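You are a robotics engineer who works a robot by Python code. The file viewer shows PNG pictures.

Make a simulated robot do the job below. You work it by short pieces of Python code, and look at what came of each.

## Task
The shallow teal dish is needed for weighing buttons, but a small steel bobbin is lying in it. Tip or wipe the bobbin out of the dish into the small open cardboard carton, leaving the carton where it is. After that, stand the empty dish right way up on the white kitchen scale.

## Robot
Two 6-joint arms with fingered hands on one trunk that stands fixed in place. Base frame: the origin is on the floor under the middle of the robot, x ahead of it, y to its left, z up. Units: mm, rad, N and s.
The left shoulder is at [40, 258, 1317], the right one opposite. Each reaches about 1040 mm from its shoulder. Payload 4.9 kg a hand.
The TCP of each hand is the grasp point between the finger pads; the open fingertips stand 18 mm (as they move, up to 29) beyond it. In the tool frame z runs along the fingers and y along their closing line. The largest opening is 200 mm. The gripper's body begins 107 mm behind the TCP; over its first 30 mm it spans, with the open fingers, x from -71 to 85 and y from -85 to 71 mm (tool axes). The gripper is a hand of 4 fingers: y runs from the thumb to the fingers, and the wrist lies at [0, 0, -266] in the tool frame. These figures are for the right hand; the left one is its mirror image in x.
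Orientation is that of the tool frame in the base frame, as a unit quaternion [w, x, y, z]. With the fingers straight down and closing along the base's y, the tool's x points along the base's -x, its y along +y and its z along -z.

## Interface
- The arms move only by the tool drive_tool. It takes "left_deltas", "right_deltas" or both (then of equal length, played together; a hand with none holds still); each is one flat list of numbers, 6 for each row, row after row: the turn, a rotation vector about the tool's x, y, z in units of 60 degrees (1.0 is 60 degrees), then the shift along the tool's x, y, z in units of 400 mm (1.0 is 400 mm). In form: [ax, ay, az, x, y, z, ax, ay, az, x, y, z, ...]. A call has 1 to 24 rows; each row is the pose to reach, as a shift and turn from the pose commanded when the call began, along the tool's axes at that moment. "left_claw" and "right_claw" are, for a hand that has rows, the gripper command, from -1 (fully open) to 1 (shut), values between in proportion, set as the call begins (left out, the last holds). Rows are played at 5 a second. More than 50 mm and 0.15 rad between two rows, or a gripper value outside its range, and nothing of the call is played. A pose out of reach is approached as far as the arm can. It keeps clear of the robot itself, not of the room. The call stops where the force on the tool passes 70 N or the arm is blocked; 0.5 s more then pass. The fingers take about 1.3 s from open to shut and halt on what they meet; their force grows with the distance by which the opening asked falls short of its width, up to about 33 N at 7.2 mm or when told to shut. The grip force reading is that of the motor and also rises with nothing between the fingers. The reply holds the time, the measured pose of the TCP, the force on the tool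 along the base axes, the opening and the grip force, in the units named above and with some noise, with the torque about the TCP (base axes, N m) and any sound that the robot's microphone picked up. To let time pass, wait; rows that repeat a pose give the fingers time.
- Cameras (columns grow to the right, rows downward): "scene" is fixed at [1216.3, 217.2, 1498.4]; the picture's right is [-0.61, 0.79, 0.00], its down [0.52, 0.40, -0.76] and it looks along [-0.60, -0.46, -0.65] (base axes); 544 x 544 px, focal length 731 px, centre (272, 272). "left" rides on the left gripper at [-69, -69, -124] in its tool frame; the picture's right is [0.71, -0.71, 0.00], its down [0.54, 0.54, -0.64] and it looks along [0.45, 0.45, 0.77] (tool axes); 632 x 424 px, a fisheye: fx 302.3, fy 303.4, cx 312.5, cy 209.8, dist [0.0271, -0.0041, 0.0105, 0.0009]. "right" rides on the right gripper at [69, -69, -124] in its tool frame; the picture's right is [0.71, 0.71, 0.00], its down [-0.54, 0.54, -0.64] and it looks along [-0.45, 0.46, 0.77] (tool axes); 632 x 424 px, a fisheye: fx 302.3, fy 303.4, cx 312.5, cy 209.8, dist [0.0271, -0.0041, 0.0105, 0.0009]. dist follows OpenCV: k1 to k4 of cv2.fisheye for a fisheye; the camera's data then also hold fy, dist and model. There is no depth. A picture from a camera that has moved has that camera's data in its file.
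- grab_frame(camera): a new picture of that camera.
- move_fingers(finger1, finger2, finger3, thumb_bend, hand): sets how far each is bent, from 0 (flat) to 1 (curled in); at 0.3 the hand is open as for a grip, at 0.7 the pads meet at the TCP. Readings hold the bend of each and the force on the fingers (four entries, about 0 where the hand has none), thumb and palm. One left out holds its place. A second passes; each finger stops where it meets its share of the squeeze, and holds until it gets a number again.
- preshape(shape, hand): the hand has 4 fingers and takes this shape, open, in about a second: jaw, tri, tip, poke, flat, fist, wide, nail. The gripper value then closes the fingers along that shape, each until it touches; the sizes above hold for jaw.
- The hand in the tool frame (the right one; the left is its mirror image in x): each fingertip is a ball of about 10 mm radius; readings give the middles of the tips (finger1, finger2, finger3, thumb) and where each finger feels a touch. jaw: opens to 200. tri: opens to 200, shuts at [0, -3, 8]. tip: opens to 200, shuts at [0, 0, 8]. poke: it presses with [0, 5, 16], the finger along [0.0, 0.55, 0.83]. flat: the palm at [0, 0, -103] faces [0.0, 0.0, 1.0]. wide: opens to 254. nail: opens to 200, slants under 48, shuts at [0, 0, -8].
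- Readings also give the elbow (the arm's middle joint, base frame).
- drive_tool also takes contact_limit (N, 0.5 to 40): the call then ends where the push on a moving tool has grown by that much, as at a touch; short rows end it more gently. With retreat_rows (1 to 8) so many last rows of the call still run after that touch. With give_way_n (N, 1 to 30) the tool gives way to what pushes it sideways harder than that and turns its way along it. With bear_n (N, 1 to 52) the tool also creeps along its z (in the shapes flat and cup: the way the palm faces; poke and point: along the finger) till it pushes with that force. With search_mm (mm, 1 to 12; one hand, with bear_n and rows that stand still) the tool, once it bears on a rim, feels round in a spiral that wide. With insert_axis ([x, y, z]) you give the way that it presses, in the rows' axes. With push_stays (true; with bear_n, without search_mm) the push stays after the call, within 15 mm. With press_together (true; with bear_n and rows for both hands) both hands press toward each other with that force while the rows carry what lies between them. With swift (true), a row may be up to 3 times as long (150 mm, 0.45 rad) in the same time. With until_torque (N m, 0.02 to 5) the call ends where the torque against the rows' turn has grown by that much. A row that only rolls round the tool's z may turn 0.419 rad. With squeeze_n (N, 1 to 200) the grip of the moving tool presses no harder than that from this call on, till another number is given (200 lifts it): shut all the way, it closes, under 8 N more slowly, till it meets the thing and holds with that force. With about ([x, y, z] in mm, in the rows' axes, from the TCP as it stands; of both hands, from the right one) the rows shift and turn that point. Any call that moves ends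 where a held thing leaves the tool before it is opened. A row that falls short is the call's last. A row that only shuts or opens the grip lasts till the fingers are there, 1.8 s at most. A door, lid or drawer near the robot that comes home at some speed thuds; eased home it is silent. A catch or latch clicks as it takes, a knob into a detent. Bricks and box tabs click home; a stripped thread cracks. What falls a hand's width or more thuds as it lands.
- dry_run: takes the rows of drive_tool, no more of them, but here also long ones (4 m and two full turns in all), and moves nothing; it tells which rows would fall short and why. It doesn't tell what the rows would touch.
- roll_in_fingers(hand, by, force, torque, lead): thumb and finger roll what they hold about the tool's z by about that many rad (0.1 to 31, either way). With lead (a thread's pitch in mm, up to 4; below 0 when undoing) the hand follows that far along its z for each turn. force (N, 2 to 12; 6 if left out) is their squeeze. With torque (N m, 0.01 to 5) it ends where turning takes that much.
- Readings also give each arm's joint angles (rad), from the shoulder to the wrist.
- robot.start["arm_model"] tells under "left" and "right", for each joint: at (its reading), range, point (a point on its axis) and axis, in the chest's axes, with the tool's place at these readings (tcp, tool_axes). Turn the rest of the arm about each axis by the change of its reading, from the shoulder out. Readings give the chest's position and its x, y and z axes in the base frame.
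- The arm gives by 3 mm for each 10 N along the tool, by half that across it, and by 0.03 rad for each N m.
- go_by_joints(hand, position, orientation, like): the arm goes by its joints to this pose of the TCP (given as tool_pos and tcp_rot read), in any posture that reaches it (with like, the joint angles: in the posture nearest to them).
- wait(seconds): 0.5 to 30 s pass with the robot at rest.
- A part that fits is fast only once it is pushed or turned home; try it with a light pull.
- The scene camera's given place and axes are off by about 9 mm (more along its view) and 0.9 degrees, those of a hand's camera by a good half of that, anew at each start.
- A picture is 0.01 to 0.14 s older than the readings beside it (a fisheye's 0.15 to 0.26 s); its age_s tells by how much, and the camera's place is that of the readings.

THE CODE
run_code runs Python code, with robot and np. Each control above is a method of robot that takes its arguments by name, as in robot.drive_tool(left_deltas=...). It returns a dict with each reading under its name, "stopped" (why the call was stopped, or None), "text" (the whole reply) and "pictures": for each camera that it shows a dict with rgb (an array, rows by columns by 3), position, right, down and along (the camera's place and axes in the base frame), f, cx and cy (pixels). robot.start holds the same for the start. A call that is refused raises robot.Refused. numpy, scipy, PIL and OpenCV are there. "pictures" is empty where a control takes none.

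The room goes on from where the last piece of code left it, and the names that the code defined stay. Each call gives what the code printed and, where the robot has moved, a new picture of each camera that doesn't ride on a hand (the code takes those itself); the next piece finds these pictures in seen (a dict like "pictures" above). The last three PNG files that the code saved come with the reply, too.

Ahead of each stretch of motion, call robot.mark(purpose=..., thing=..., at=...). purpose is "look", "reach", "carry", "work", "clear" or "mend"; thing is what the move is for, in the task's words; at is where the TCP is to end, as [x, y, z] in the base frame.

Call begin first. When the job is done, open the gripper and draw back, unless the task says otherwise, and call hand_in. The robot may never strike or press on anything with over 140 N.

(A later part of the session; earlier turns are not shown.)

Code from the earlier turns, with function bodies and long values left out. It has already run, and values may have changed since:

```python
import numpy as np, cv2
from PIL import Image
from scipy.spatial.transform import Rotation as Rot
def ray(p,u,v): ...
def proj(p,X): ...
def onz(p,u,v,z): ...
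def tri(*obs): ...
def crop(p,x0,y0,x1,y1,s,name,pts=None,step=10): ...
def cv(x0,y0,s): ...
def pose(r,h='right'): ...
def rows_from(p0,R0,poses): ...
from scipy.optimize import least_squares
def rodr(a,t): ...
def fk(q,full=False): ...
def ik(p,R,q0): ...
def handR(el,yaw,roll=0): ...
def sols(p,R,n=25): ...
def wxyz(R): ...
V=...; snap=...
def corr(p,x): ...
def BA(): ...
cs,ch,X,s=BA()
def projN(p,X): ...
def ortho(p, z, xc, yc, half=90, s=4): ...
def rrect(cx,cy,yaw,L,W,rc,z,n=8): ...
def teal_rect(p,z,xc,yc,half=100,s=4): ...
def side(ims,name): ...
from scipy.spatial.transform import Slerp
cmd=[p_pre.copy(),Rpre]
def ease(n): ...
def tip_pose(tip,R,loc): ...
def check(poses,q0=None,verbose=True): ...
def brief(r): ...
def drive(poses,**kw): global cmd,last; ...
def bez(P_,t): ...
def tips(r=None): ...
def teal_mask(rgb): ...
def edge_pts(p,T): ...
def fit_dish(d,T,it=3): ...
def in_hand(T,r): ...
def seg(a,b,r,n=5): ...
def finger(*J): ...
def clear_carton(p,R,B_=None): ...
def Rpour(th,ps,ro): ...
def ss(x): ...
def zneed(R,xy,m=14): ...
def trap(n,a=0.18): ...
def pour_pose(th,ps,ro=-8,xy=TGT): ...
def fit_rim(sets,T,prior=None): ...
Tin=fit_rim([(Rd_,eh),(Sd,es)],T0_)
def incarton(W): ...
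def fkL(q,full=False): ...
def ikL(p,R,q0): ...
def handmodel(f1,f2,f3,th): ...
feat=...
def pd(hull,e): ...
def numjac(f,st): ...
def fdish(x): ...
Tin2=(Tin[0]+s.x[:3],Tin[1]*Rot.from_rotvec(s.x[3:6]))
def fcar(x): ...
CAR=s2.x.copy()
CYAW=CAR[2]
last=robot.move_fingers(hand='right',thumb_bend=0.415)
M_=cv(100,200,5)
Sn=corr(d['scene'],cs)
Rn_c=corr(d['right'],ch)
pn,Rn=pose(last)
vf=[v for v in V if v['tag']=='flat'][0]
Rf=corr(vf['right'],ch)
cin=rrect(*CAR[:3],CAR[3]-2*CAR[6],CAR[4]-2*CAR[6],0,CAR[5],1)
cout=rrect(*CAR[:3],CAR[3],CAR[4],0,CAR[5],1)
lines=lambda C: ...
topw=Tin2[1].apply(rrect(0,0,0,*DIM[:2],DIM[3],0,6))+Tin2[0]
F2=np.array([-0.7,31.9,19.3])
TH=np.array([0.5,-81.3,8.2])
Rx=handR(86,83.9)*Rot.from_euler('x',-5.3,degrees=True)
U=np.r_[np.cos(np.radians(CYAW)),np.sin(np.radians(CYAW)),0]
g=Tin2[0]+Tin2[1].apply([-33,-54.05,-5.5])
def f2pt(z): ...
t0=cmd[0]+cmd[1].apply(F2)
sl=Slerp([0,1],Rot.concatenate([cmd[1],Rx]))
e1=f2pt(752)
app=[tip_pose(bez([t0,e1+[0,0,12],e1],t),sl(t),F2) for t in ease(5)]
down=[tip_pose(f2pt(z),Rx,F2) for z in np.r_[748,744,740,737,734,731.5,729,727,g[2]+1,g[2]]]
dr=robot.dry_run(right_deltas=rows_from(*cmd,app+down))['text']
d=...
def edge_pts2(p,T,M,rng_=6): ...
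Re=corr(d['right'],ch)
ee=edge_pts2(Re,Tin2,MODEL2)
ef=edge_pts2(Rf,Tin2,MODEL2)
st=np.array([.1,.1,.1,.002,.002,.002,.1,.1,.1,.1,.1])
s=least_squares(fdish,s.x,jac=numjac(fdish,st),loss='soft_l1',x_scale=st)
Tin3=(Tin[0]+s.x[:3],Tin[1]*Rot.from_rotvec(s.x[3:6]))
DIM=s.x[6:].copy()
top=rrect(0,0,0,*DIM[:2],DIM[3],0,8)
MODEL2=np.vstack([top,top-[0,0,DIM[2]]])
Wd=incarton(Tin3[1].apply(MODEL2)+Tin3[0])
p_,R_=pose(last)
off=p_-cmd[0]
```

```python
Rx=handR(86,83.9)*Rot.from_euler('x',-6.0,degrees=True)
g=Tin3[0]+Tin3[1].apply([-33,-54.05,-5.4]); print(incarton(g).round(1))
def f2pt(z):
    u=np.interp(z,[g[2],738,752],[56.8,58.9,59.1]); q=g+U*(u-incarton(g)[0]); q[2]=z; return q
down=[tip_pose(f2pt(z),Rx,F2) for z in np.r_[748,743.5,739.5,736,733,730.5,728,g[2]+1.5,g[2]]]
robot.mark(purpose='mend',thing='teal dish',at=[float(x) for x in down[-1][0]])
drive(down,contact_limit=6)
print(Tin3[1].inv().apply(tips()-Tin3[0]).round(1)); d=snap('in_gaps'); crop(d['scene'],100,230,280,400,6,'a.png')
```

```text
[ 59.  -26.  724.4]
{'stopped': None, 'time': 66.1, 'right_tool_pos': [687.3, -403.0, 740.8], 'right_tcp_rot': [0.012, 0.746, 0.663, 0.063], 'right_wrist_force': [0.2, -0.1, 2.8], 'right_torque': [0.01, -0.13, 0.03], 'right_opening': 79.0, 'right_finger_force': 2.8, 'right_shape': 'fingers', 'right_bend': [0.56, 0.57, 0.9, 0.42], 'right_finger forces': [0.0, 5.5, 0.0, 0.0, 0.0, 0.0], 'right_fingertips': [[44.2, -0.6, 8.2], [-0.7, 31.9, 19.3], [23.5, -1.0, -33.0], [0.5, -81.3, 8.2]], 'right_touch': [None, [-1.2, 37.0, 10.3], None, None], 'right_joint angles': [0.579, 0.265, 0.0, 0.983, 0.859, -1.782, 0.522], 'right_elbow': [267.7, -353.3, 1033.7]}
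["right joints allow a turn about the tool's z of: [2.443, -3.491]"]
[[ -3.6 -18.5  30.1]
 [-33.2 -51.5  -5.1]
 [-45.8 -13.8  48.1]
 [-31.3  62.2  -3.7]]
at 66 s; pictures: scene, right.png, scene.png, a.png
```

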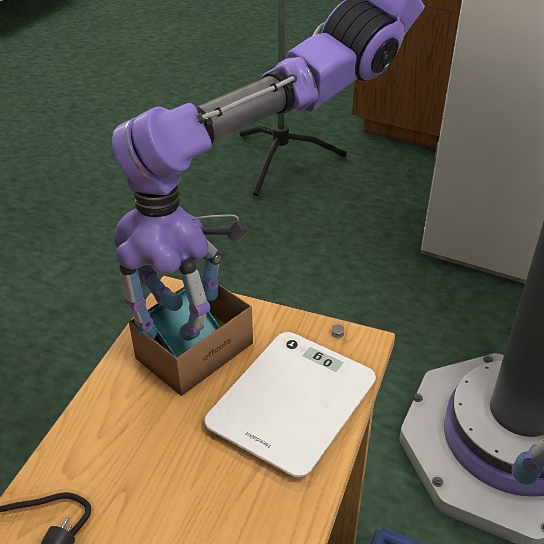

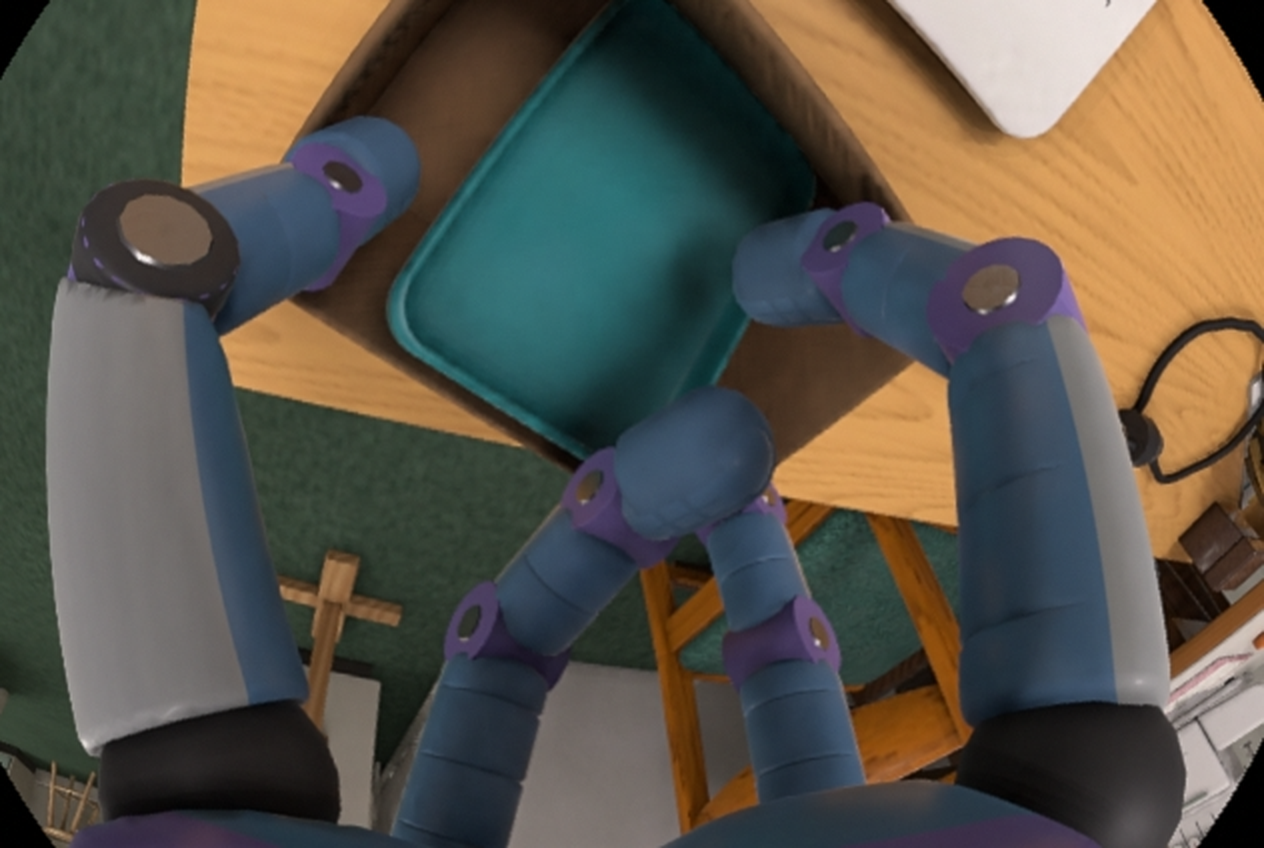

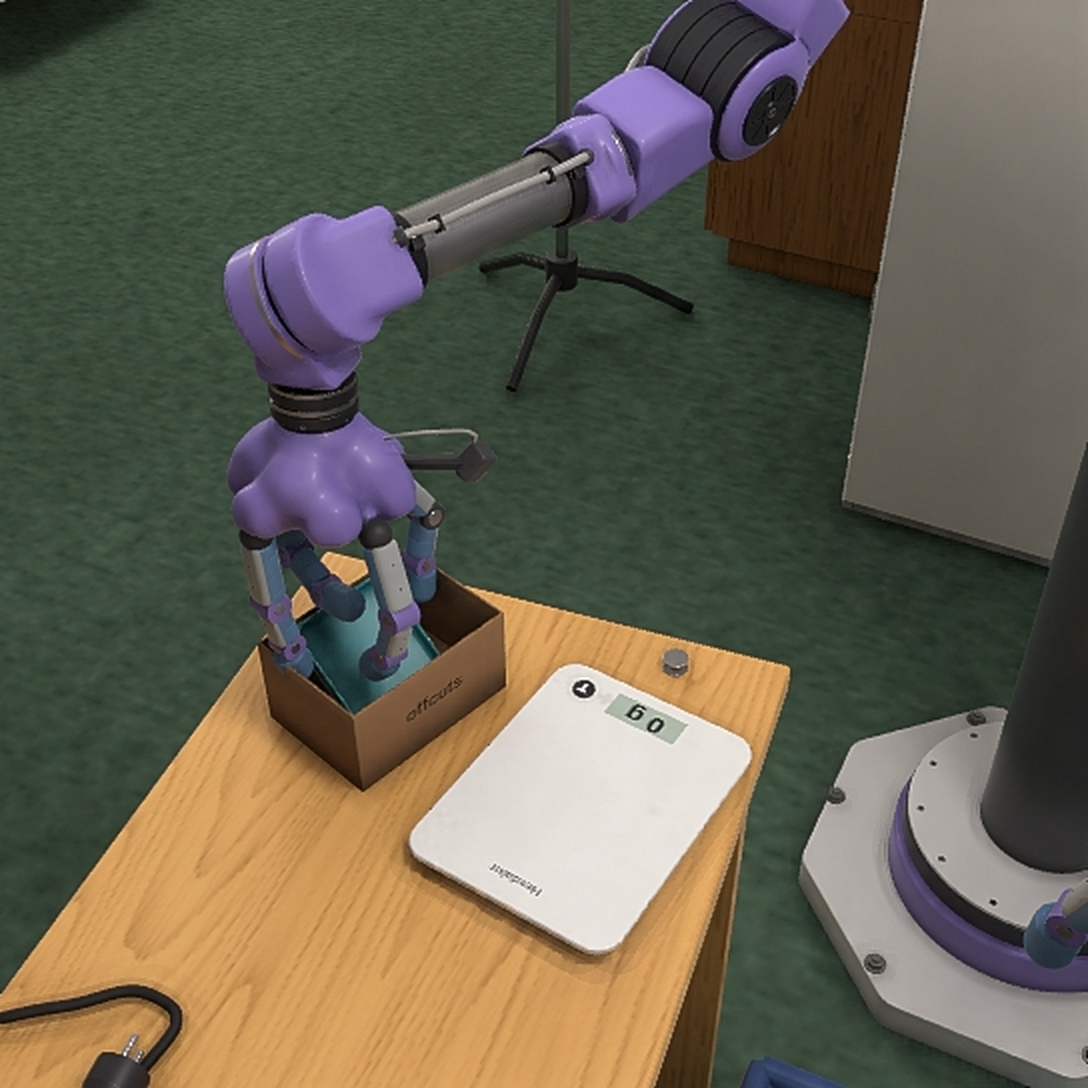

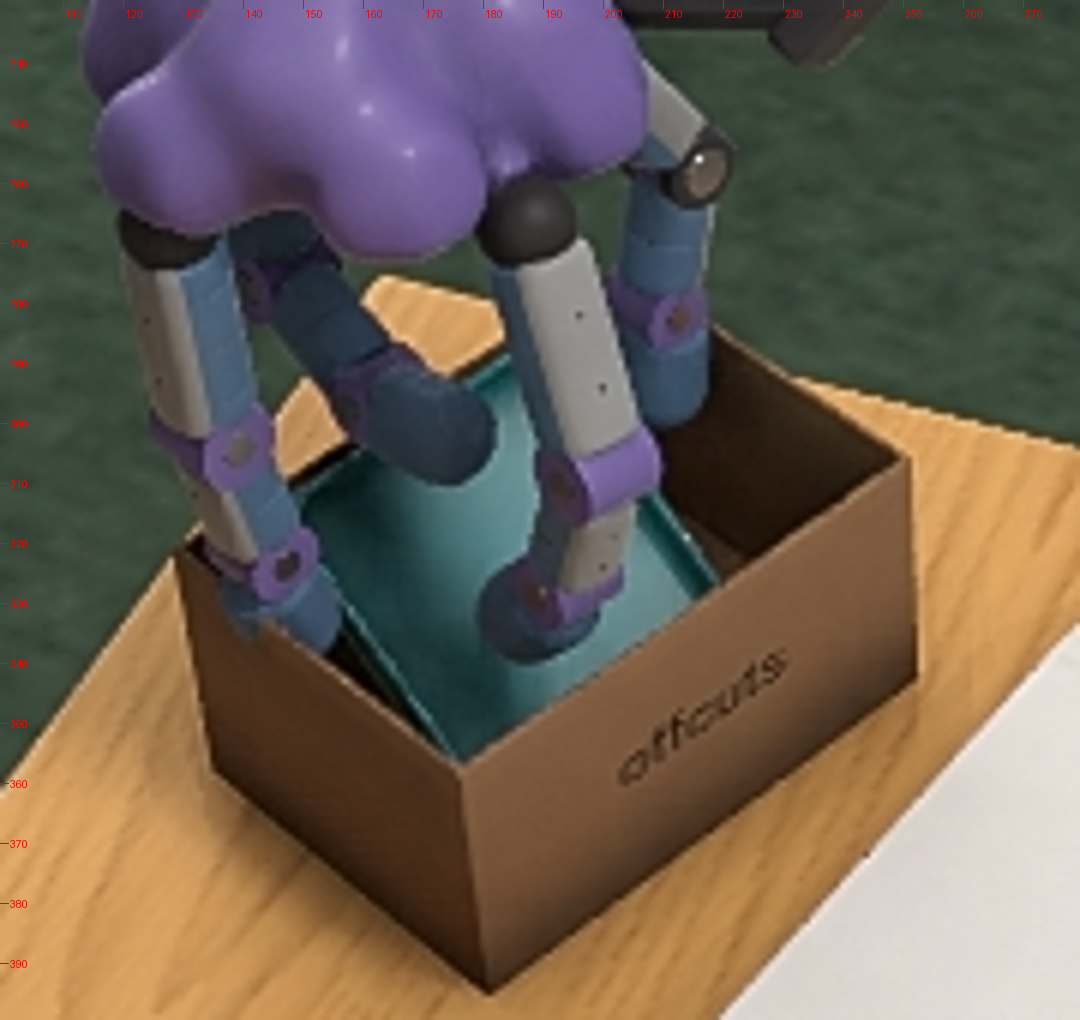

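```python
def fit2(d,T,prior_pos=6,prior_rot=0.1,it=2,use_scene=True):
    cams=[corr(d['right'],ch)]+([corr(d['scene'],cs)] if use_scene else []); T0=T
    for _ in range(it):
        E_=[edge_pts2(p,T,MODEL2,7 if p.get('model') else 5) for p in cams]
        def f(x):
            R=T[1]*Rot.from_rotvec(x[3:]); res=[(T[0]+x[:3]-T0[0])/prior_pos,(T0[1].inv()*R).as_rotvec()/prior_rot]
            for p,e in zip(cams,E_):
                if len(e): res.append(np.array(pd(projN(p,R.apply(MODEL2)+T[0]+x[:3]),e))+0.5)
            return np.concatenate(res)
        st=np.array([.1,.1,.1,.002,.002,.002])
        s_=least_squares(f,np.zeros(6),jac=numjac(f,st),loss='soft_l1',x_scale=st)
        T=(T[0]+s_.x[:3],T[1]*Rot.from_rotvec(s_.x[3:]))
    print('fit',[len(e) for e in E_],'rms',np.sqrt(np.mean(s_.fun**2)).round(2),T[0].round(1),T[1].as_euler('ZYX',degrees=True).round(1))
    p,R=pose(d['r']); print('   tips in dish frame',T[1].inv().apply(p+R.apply(np.array(d['r']['right_fingertips'])[[1,3]])-T[0]).round(1).tolist())
    return T
Te=fit2([v for v in V if v['tag']=='enter'][0],Tin3)
Tg=fit2(d,Tin3)
```

```text
fit [112, 20] rms 0.65 [ 672.9 -370.8  708.6] [83.8 36.2  1.5]
   tips in dish frame [[-50.1, -54.3, 16.9], [-49.5, 59.4, 16.3]]
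fit [110, 16] rms 0.75 [ 672.  -371.7  709. ] [83.7 36.   0.9]
   tips in dish frame [[-32.8, -52.4, -3.4], [-31.3, 61.3, -4.6]]
at 66 s; pictures: none, as the robot has not moved
```

```python
c0,Rc=cmd[0].copy(),cmd[1]
drive([(c0+(np.array([0,0,-1.6])-0.8*U)*t,Rc) for t in (0.5,1)])
last=robot.move_fingers(hand='right',finger2=0.85,thumb_bend=0.62); brief(last)
d=snap('pinch2'); Tg=fit2(d,Tg); crop(d['scene'],100,230,280,400,6,'a.png')
```

```text
{'stopped': None, 'time': 66.7, 'right_tool_pos': [686.7, -403.1, 740.9], 'right_tcp_rot': [0.012, 0.746, 0.663, 0.063], 'right_wrist_force': [1.0, 0.7, 3.5], 'right_torque': [-0.04, -0.14, -0.03], 'right_opening': 79.0, 'right_finger_force': 2.1, 'right_shape': 'fingers', 'right_bend': [0.56, 0.57, 0.9, 0.42], 'right_finger forces': [0.0, 4.6, 0.1, 0.1, 0.1, 0.0], 'right_fingertips': [[44.2, -0.6, 8.2], [-0.2, 33.2, 19.5], [23.5, -1.0, -33.0], [0.5, -81.3, 8.2]], 'right_touch': [None, [-1.4, 35.3, 12.4], None, None], 'right_joint angles': [0.576, 0.265, 0.0, 0.984, 0.857, -1.782, 0.522], 'right_elbow': [266.0, -355.4, 1034.7]}
["right joints allow a turn about the tool's z of: [2.443, -3.491]"]
{'stopped': None, 'time': 67.9, 'right_tool_pos': [683.6, -404.1, 739.6], 'right_tcp_rot': [0.007, 0.745, 0.664, 0.06], 'right_wrist_force': [-1.8, 0.4, 3.9], 'right_mean force': [-0.75, -0.2, 3.36], 'right_torque': [0.04, 0.19, 0.0], 'right_opening': 69.6, 'right_finger_force': 6.3, 'right_shape': 'fingers', 'right_bend': [0.56, 0.57, 0.9, 0.5], 'right_finger forces': [0.0, 5.7, 0.0, 0.1, 7.0, 0.0], 'right_fingertips': [[44.2, -0.6, 8.2], [-0.4, 33.4, 18.4], [23.5, -1.0, -33.0], [-0.2, -70.9, 11.6]], 'right_touch': [None, [0.4, 28.2, 16.7], None, [0.0, -64.3, 12.6]], 'right_joint angles': [0.585, 0.264, 0.0, 0.972, 0.86, -1.792, 0.524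], 'right_elbow': [263.9, -354.6, 1034.4]}
[]
fit [92, 14] rms 0.63 [ 671.9 -371.2  710.5] [83.5 35.9  0.5]
   tips in dish frame [[-32.8, -50.3, -6.2], [-31.1, 54.2, -9.1]]
at 68 s; pictures: scene, right.png, scene.png, a.png
```

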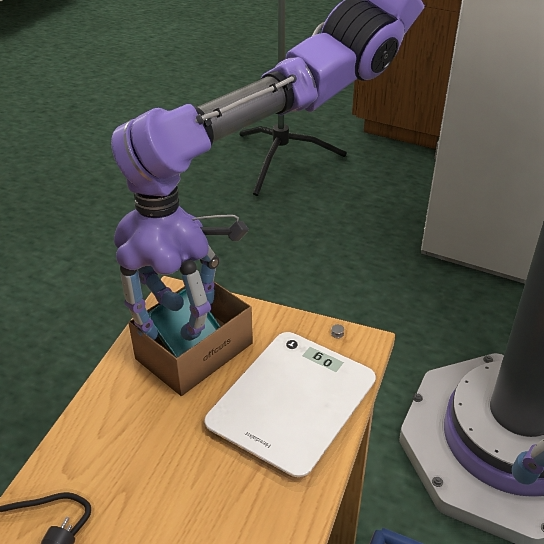

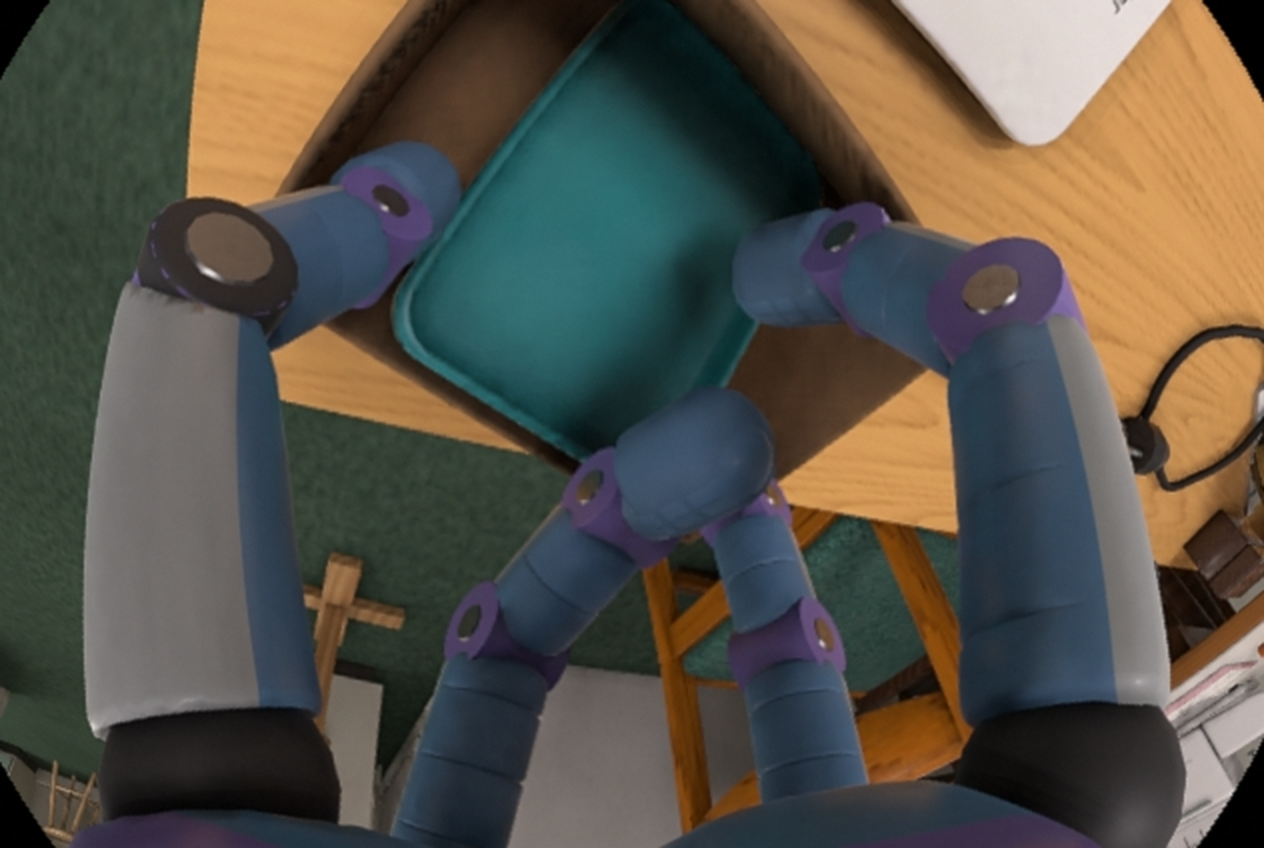

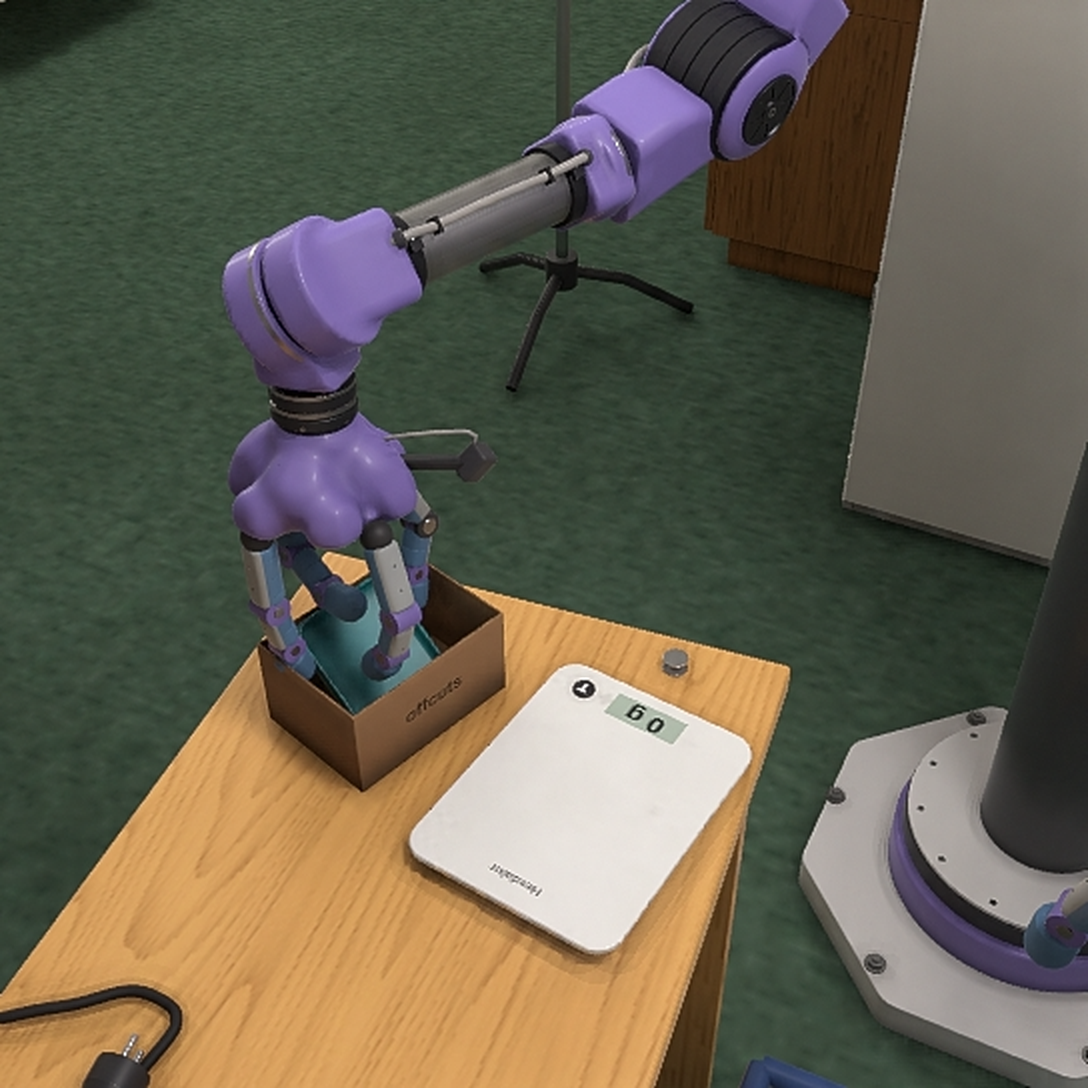

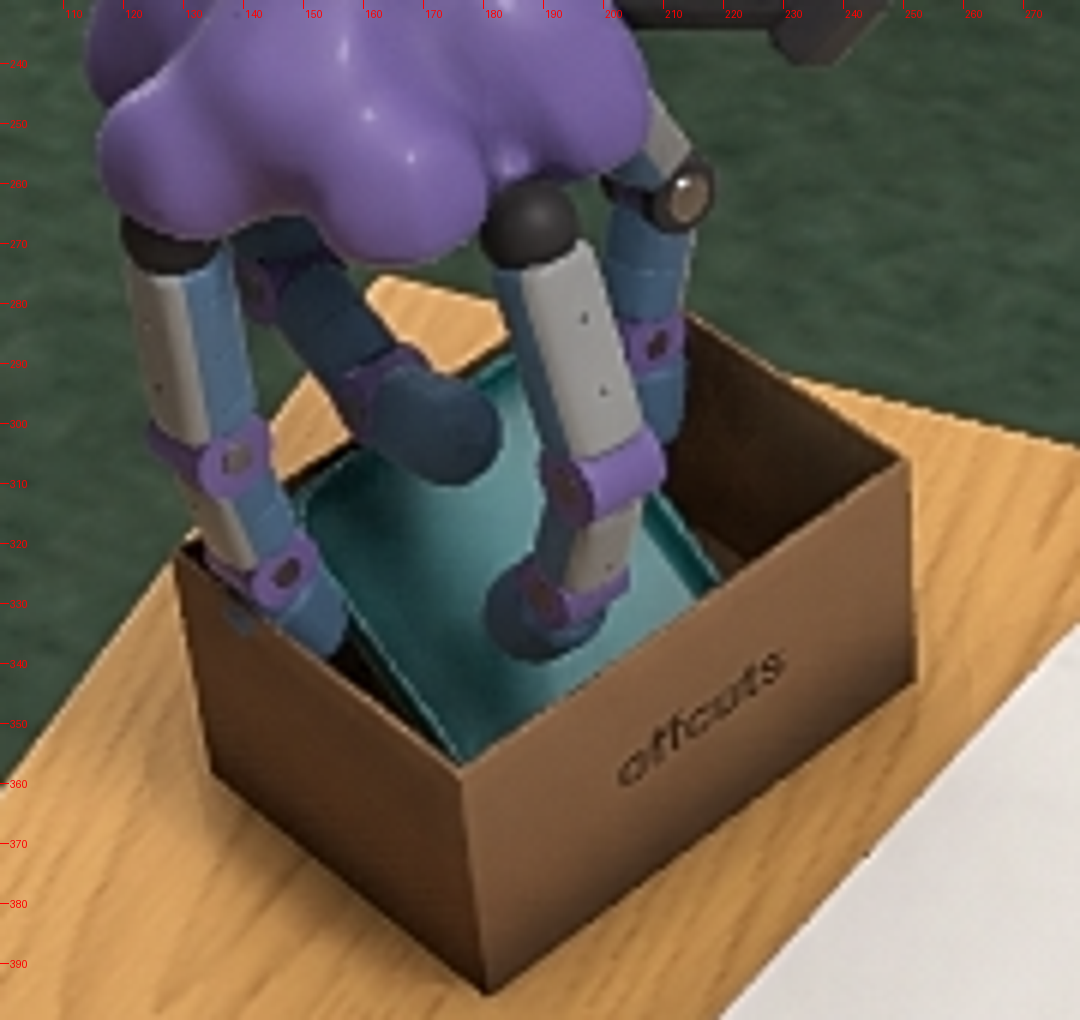

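```python
PINC=np.array([-0.3,-18.7,15.])
pc=cmd[0]+cmd[1].apply(PINC); Rc=cmd[1]
def Rst(a): return Rot.from_rotvec(-np.radians(a)*U)*Rc   # far (+v) end down
lift1=[tip_pose(pc+[0,0,z]-U*du,Rst(a),PINC) for z,a,du in [(2.5,0.3,0.5),(6,1.5,1.2),(11,4,2),(17,6.5,2.5),(23,8.5,2.5),(27,9.5,2.5)]]
Th=(Rc.inv().apply(Tg[0]-[0,0,1]-cmd[0]),Rc.inv()*Tg[1])
for p,R in lift1:
    W=incarton(p+R.apply(Th[0]+Th[1].apply(MODEL2))); print(W.min(0).round(1),W.max(0).round(1))
robot.mark(purpose='mend',thing='teal dish',at=[float(x) for x in lift1[-1][0]])
drive(lift1)
d=snap('lift2'); p_,R_=pose(last); Tg2=fit2(d,(p_+R_.apply(Th[0]),R_*Th[1])); crop(d['scene'],100,230,280,400,6,'a.png')
```

```text
[-41.  -49.8 668.9] [ 48.2  51.2 746.5]
[-41.7 -49.5 671. ] [ 47.5  50.2 750.4]
[-42.5 -48.9 673. ] [ 46.7  48.  756.1]
[-43.  -48.2 676.2] [ 46.2  45.6 762.7]
[-43.  -47.6 680. ] [ 46.2  43.7 769.3]
[-43.  -47.3 683. ] [ 46.2  42.7 773.5]
{'stopped': None, 'time': 69.6, 'right_tool_pos': [684.1, -399.9, 764.9], 'right_tcp_rot': [0.069, 0.742, 0.667, -0.002], 'right_wrist_force': [0.7, 0.9, -0.6], 'right_torque': [0.02, 0.04, 0.0], 'right_opening': 68.8, 'right_finger_force': 5.4, 'right_shape': 'fingers', 'right_bend': [0.56, 0.57, 0.9, 0.51], 'right_finger forces': [0.0, 5.6, 0.1, 0.1, 5.7, 0.1], 'right_fingertips': [[44.2, -0.6, 8.2], [-0.5, 34.4, 19.0], [23.5, -1.0, -33.0], [0.2, -71.3, 13.4]], 'right_touch': [None, [0.5, 27.1, 17.7], None, [-0.6, -62.7, 13.3]], 'right_joint angles': [0.564, 0.195, 0.0, 1.089, 0.679, -1.897, 0.621], 'right_elbow': [263.1, -329.9, 1020.8]}
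["right joints allow a turn about the tool's z of: [2.269, -3.491]"]
fit [53, 13] rms 0.76 [ 671.7 -372.2  730.5] [80.5 52.5  1.4]
   tips in dish frame [[-30.5, -53.2, -7.2], [-29.9, 52.2, -17.2]]
at 70 s; pictures: scene, right.png, scene.png, a.png
```

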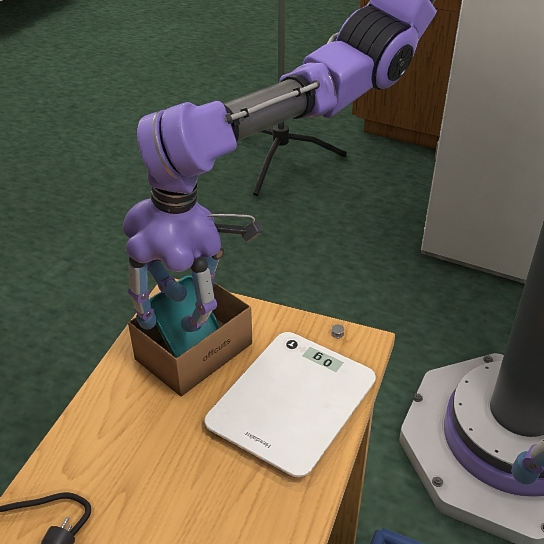

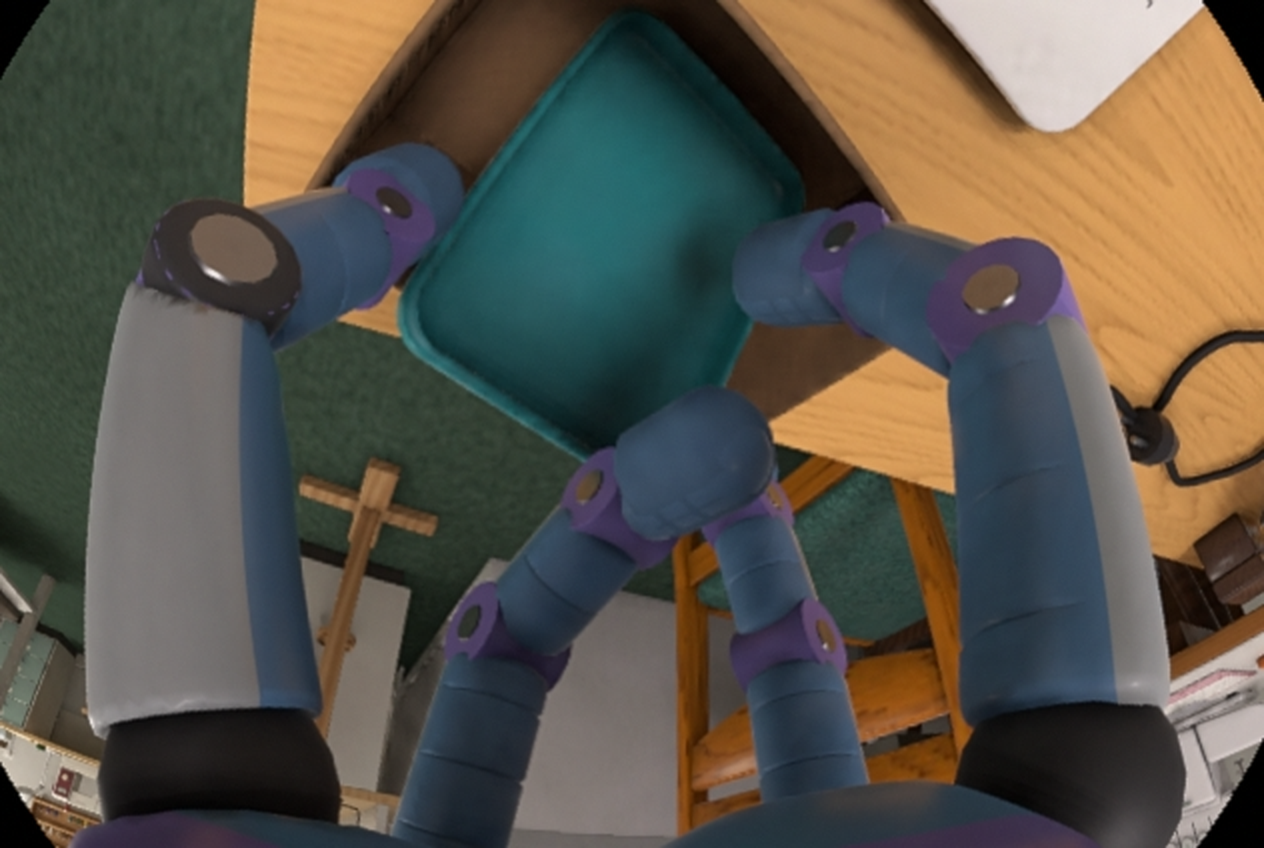

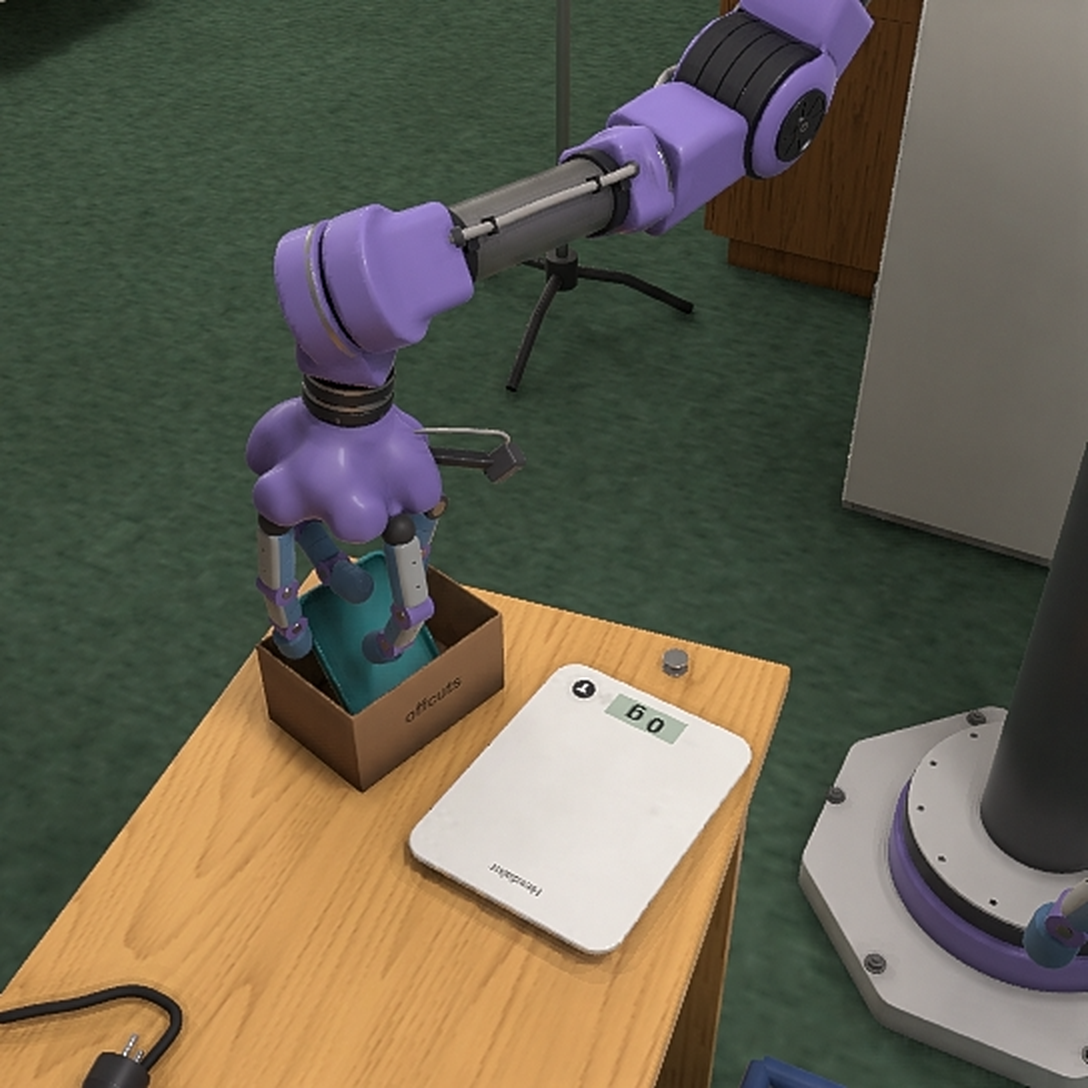

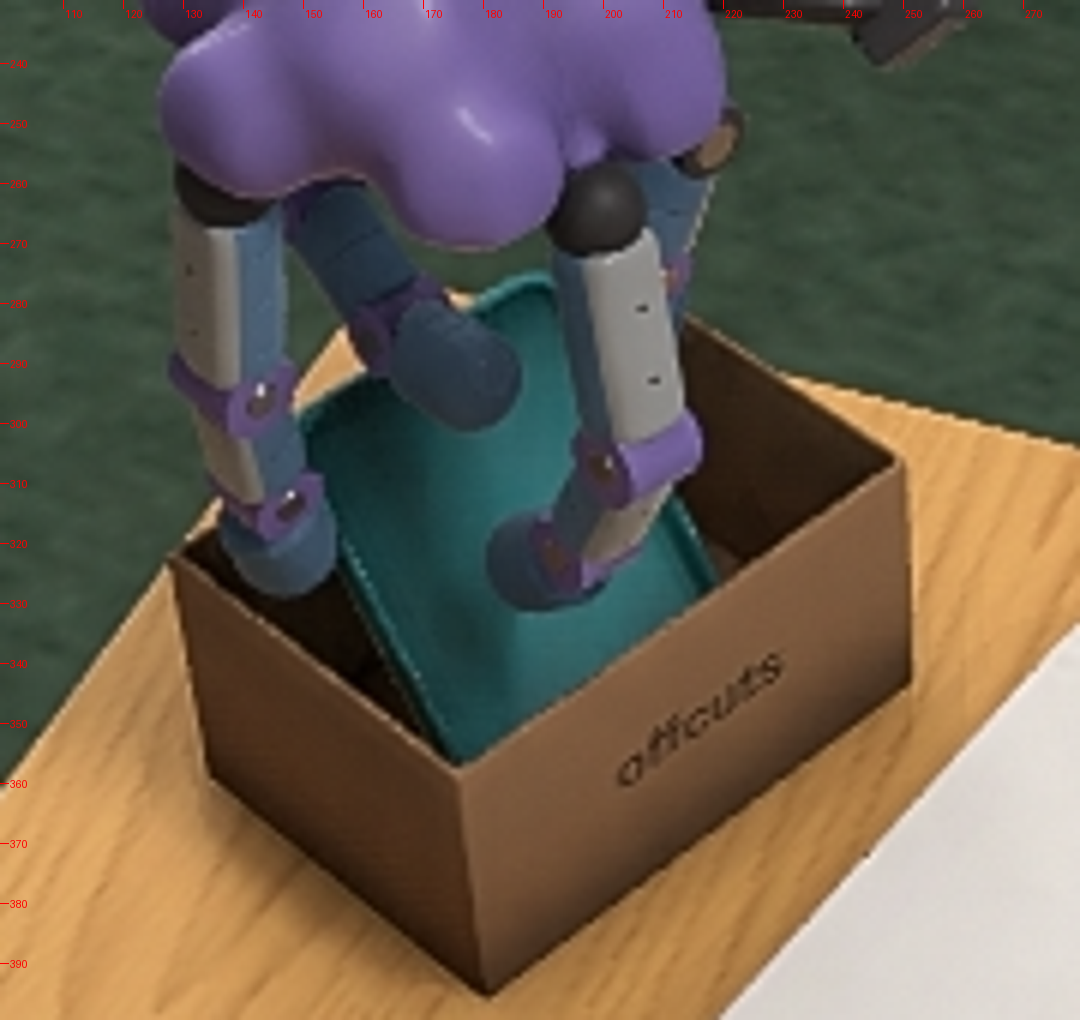

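```python
def edge_pts2(p,T,M,rng_=6):
    uv=projN(p,T[1].apply(M)+T[0]); hull=cv2.convexHull(uv.astype(np.float32))[:,0]; c=hull.mean(0); out=[]
    img=cv2.GaussianBlur(p['rgb'].astype(np.float32),(0,0),0.6); step=4 if p.get('model') else 2
    cum=np.r_[0,np.cumsum(np.linalg.norm(np.roll(hull,-1,0)-hull,axis=1))]; H_=np.vstack([hull,hull[:1]])
    for l in np.arange(0,cum[-1],step):
        i=np.searchsorted(cum,l,side='right')-1; a,b=H_[i],H_[i+1]; L=np.linalg.norm(b-a)
        if L<1e-3: continue
        n=np.array([b[1]-a[1],a[0]-b[0]])/L
        if n@(a-c)<0: n=-n
        s=np.arange(-rng_,rng_+.01,.25); Q=(a+(b-a)*(l-cum[i])/L)[None]+s[:,None]*n
        if Q.min()<1: continue
        v=cv2.remap(img,Q[None,:,0].astype(np.float32),Q[None,:,1].astype(np.float32),cv2.INTER_LINEAR)[0]
        tm=teal_mask(v)&(v[:,2]>v[:,0]*1.35)
        if not tm[:4].all() or tm[-8:].any(): continue
        j=np.nonzero(tm)[0][-1]
        if tm[:j].mean()<0.7: continue
        o=v[min(len(s)-1,j+9)]
        if o[2]>o[0]*1.12 or (o[2]>o[1]*1.08): continue
        w=v[:,2]-v[:,0]; hi=w[max(0,j-8):j+1].max(); lo=w[min(len(w)-1,j+8)]
        if hi<8: continue
        mid=(hi+lo)/2; k=np.nonzero(w[:min(len(w),j+8)]>mid)[0]
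        if len(k)==0 or k[-1]>=len(s)-1: continue
        jj=k[-1]; out.append(Q[jj]+n*.25*np.clip((w[jj]-mid)/(w[jj]-w[jj+1]+1e-6),0,1))
    return np.array(out).reshape(-1,2)
def fit3(d,T,it=4,show=None,wide=12):
    cams=[corr(d['right'],ch),corr(d['scene'],cs)]
    for k in range(it):
        E_=[edge_pts2(p,T,MODEL2,(wide if k<it-1 else 6) if p.get('model') else (6 if k<it-1 else 4)) for p in cams]
        def f(x):
            R=T[1]*Rot.from_rotvec(x[3:]); res=[x[:3]/10,x[3:]/0.2]
            for p,e,w in zip(cams,E_,(1,1.5)):
                if len(e): res.append(w*np.array(pd(projN(p,R.apply(MODEL2)+T[0]+x[:3]),e)))
            return np.concatenate(res)
        st=np.array([.1,.1,.1,.002,.002,.002])
        s_=least_squares(f,np.zeros(6),jac=numjac(f,st),loss='soft_l1',x_scale=st)
        T=(T[0]+s_.x[:3],T[1]*Rot.from_rotvec(s_.x[3:]))
    p,R=pose(d['r']); a,b=R.inv().apply(T[0]-p),R.inv()*T[1]
    print(d['tag'],[len(e) for e in E_],'rms',np.sqrt(np.mean(s_.fun**2)).round(2),T[0].round(1),T[1].as_euler('ZYX',degrees=True).round(1),'| in hand',a.round(1),(handR(50,0)*b).as_euler('ZYX',degrees=True).round(1))
    print('   tips in dish frame',T[1].inv().apply(p+R.apply(np.array(d['r']['right_fingertips'])[[1,3]])-T[0]).round(1).tolist())
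    if show:
        for nm,p_,e,key,sc in zip('ab',cams,E_,('right','scene'),(4,8)):
            uv=projN(p_,T[1].apply(MODEL2)+T[0]); x0,y0=(uv.min(0)-15).astype(int); x1,y1=(uv.max(0)+15).astype(int)
            crop(d[key],x0,y0,x1,y1,sc,nm+'.png',pts=np.vstack([e,uv]),step=20)
    return T
vv={v['tag']:v for v in V}
fit3(vv['enter'],Tin3); fit3(vv['in_gaps'],Tin3); fit3(vv['pinch2'],Tg)
Tg2=fit3(d,(p_+R_.apply(Th[0]),R_*Th[1]*Rot.from_euler('y',5,degrees=True)),it=6,show=True)
```

```text
enter [123, 41] rms 1.1 [ 672.7 -370.3  709.5] [83.7 36.8  1.9] | in hand [ 27.3 -26.8  58. ] [3.5 1.3 5.5]
   tips in dish frame [[-50.0, -54.5, 15.8], [-49.6, 59.2, 14.2]]
in_gaps [117, 30] rms 1.06 [ 671.9 -371.1  709.7] [83.8 37.   1.4] | in hand [ 27.5 -22.2  31.3] [4.1 1.3 5.7]
   tips in dish frame [[-32.8, -52.6, -4.4], [-31.2, 61.1, -6.5]]
pinch2 [103, 30] rms 1.1 [ 672.  -370.4  711.2] [84.2 37.2  2.1] | in hand [ 29.9 -18.   29.4] [4.  1.7 5.7]
   tips in dish frame [[-33.4, -50.2, -7.0], [-30.6, 54.2, -12.1]]
lift2 [108, 39] rms 1.25 [ 671.8 -374.3  728.4] [83.  52.2 -0.5] | in hand [ 27.5 -18.4  32.3] [3.8 6.6 4.4]
   tips in dish frame [[-32.3, -51.5, -7.6], [-28.9, 54.3, -10.6]]
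at 70 s; pictures: a.png, b.png
```

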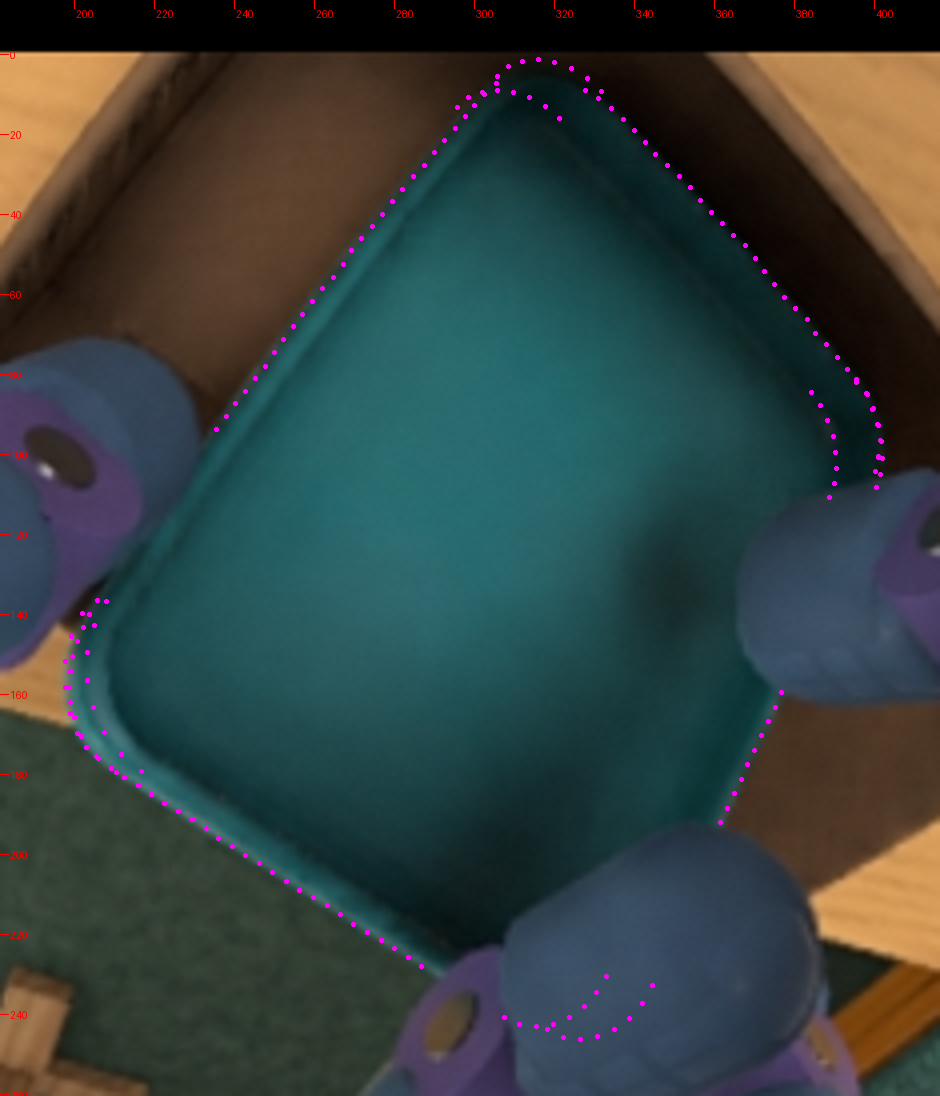

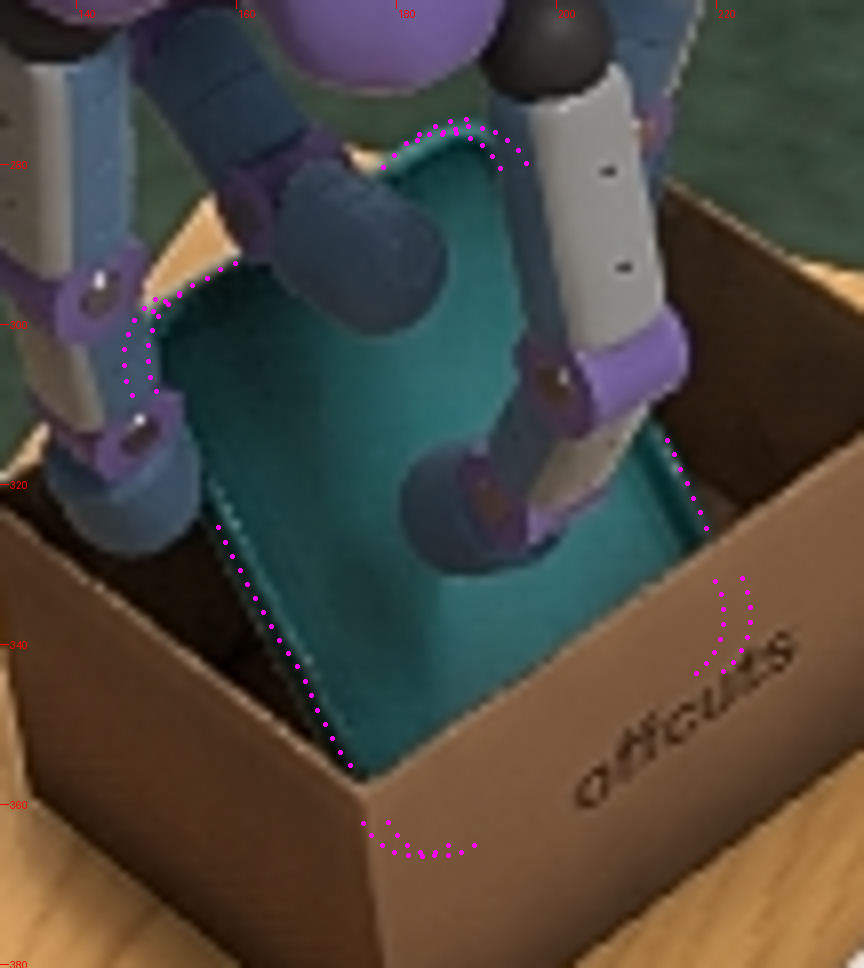

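```python
last=robot.wait(seconds=2.0); brief(last)
d2=snap('hold2'); Tg3=fit3(d2,Tg2)
def cmp(a,b,name='a.png'):
    A_=a['right']['rgb'][0:250,170:420];B_=b['right']['rgb'][0:250,170:420]
    ga=A_.astype(float).mean(2);gb=B_.astype(float).mean(2); ga*=gb.mean()/ga.mean()
    im=np.clip(np.dstack([ga,gb,gb])*2,0,255).astype(np.uint8); Image.fromarray(im).resize((1000,1000),Image.BICUBIC).save(name)
cmp(d,d2)
```

```text
{'stopped': None, 'time': 71.6, 'right_tool_pos': [684.2, -399.9, 765.0], 'right_tcp_rot': [0.069, 0.742, 0.667, -0.002], 'right_wrist_force': [-0.1, -0.2, 0.0], 'right_mean force': [-0.04, 0.03, -0.74], 'right_torque': [-0.01, -0.01, -0.02], 'right_opening': 68.8, 'right_finger_force': 5.8, 'right_shape': 'fingers', 'right_bend': [0.56, 0.57, 0.9, 0.51], 'right_finger forces': [0.0, 5.6, 0.0, 0.0, 5.6, 0.1], 'right_fingertips': [[44.2, -0.6, 8.2], [-0.5, 34.4, 19.0], [23.5, -1.0, -33.0], [0.2, -71.3, 13.4]], 'right_touch': [None, [0.7, 27.2, 17.8], None, [-0.9, -63.1, 12.7]], 'right_joint angles': [0.564, 0.195, 0.0, 1.089, 0.679, -1.897, 0.621], 'right_elbow': [263.1, -329.9, 1020.8]}
[]
hold2 [106, 39] rms 1.31 [ 671.8 -374.5  728.1] [83.  53.5 -0.3] | in hand [ 27.3 -18.5  32.8] [3.9 7.9 4.5]
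   tips in dish frame [[-32.4, -51.5, -7.8], [-28.9, 54.2, -10.9]]
at 72 s; pictures: scene, right.png, scene.png, a.png
```

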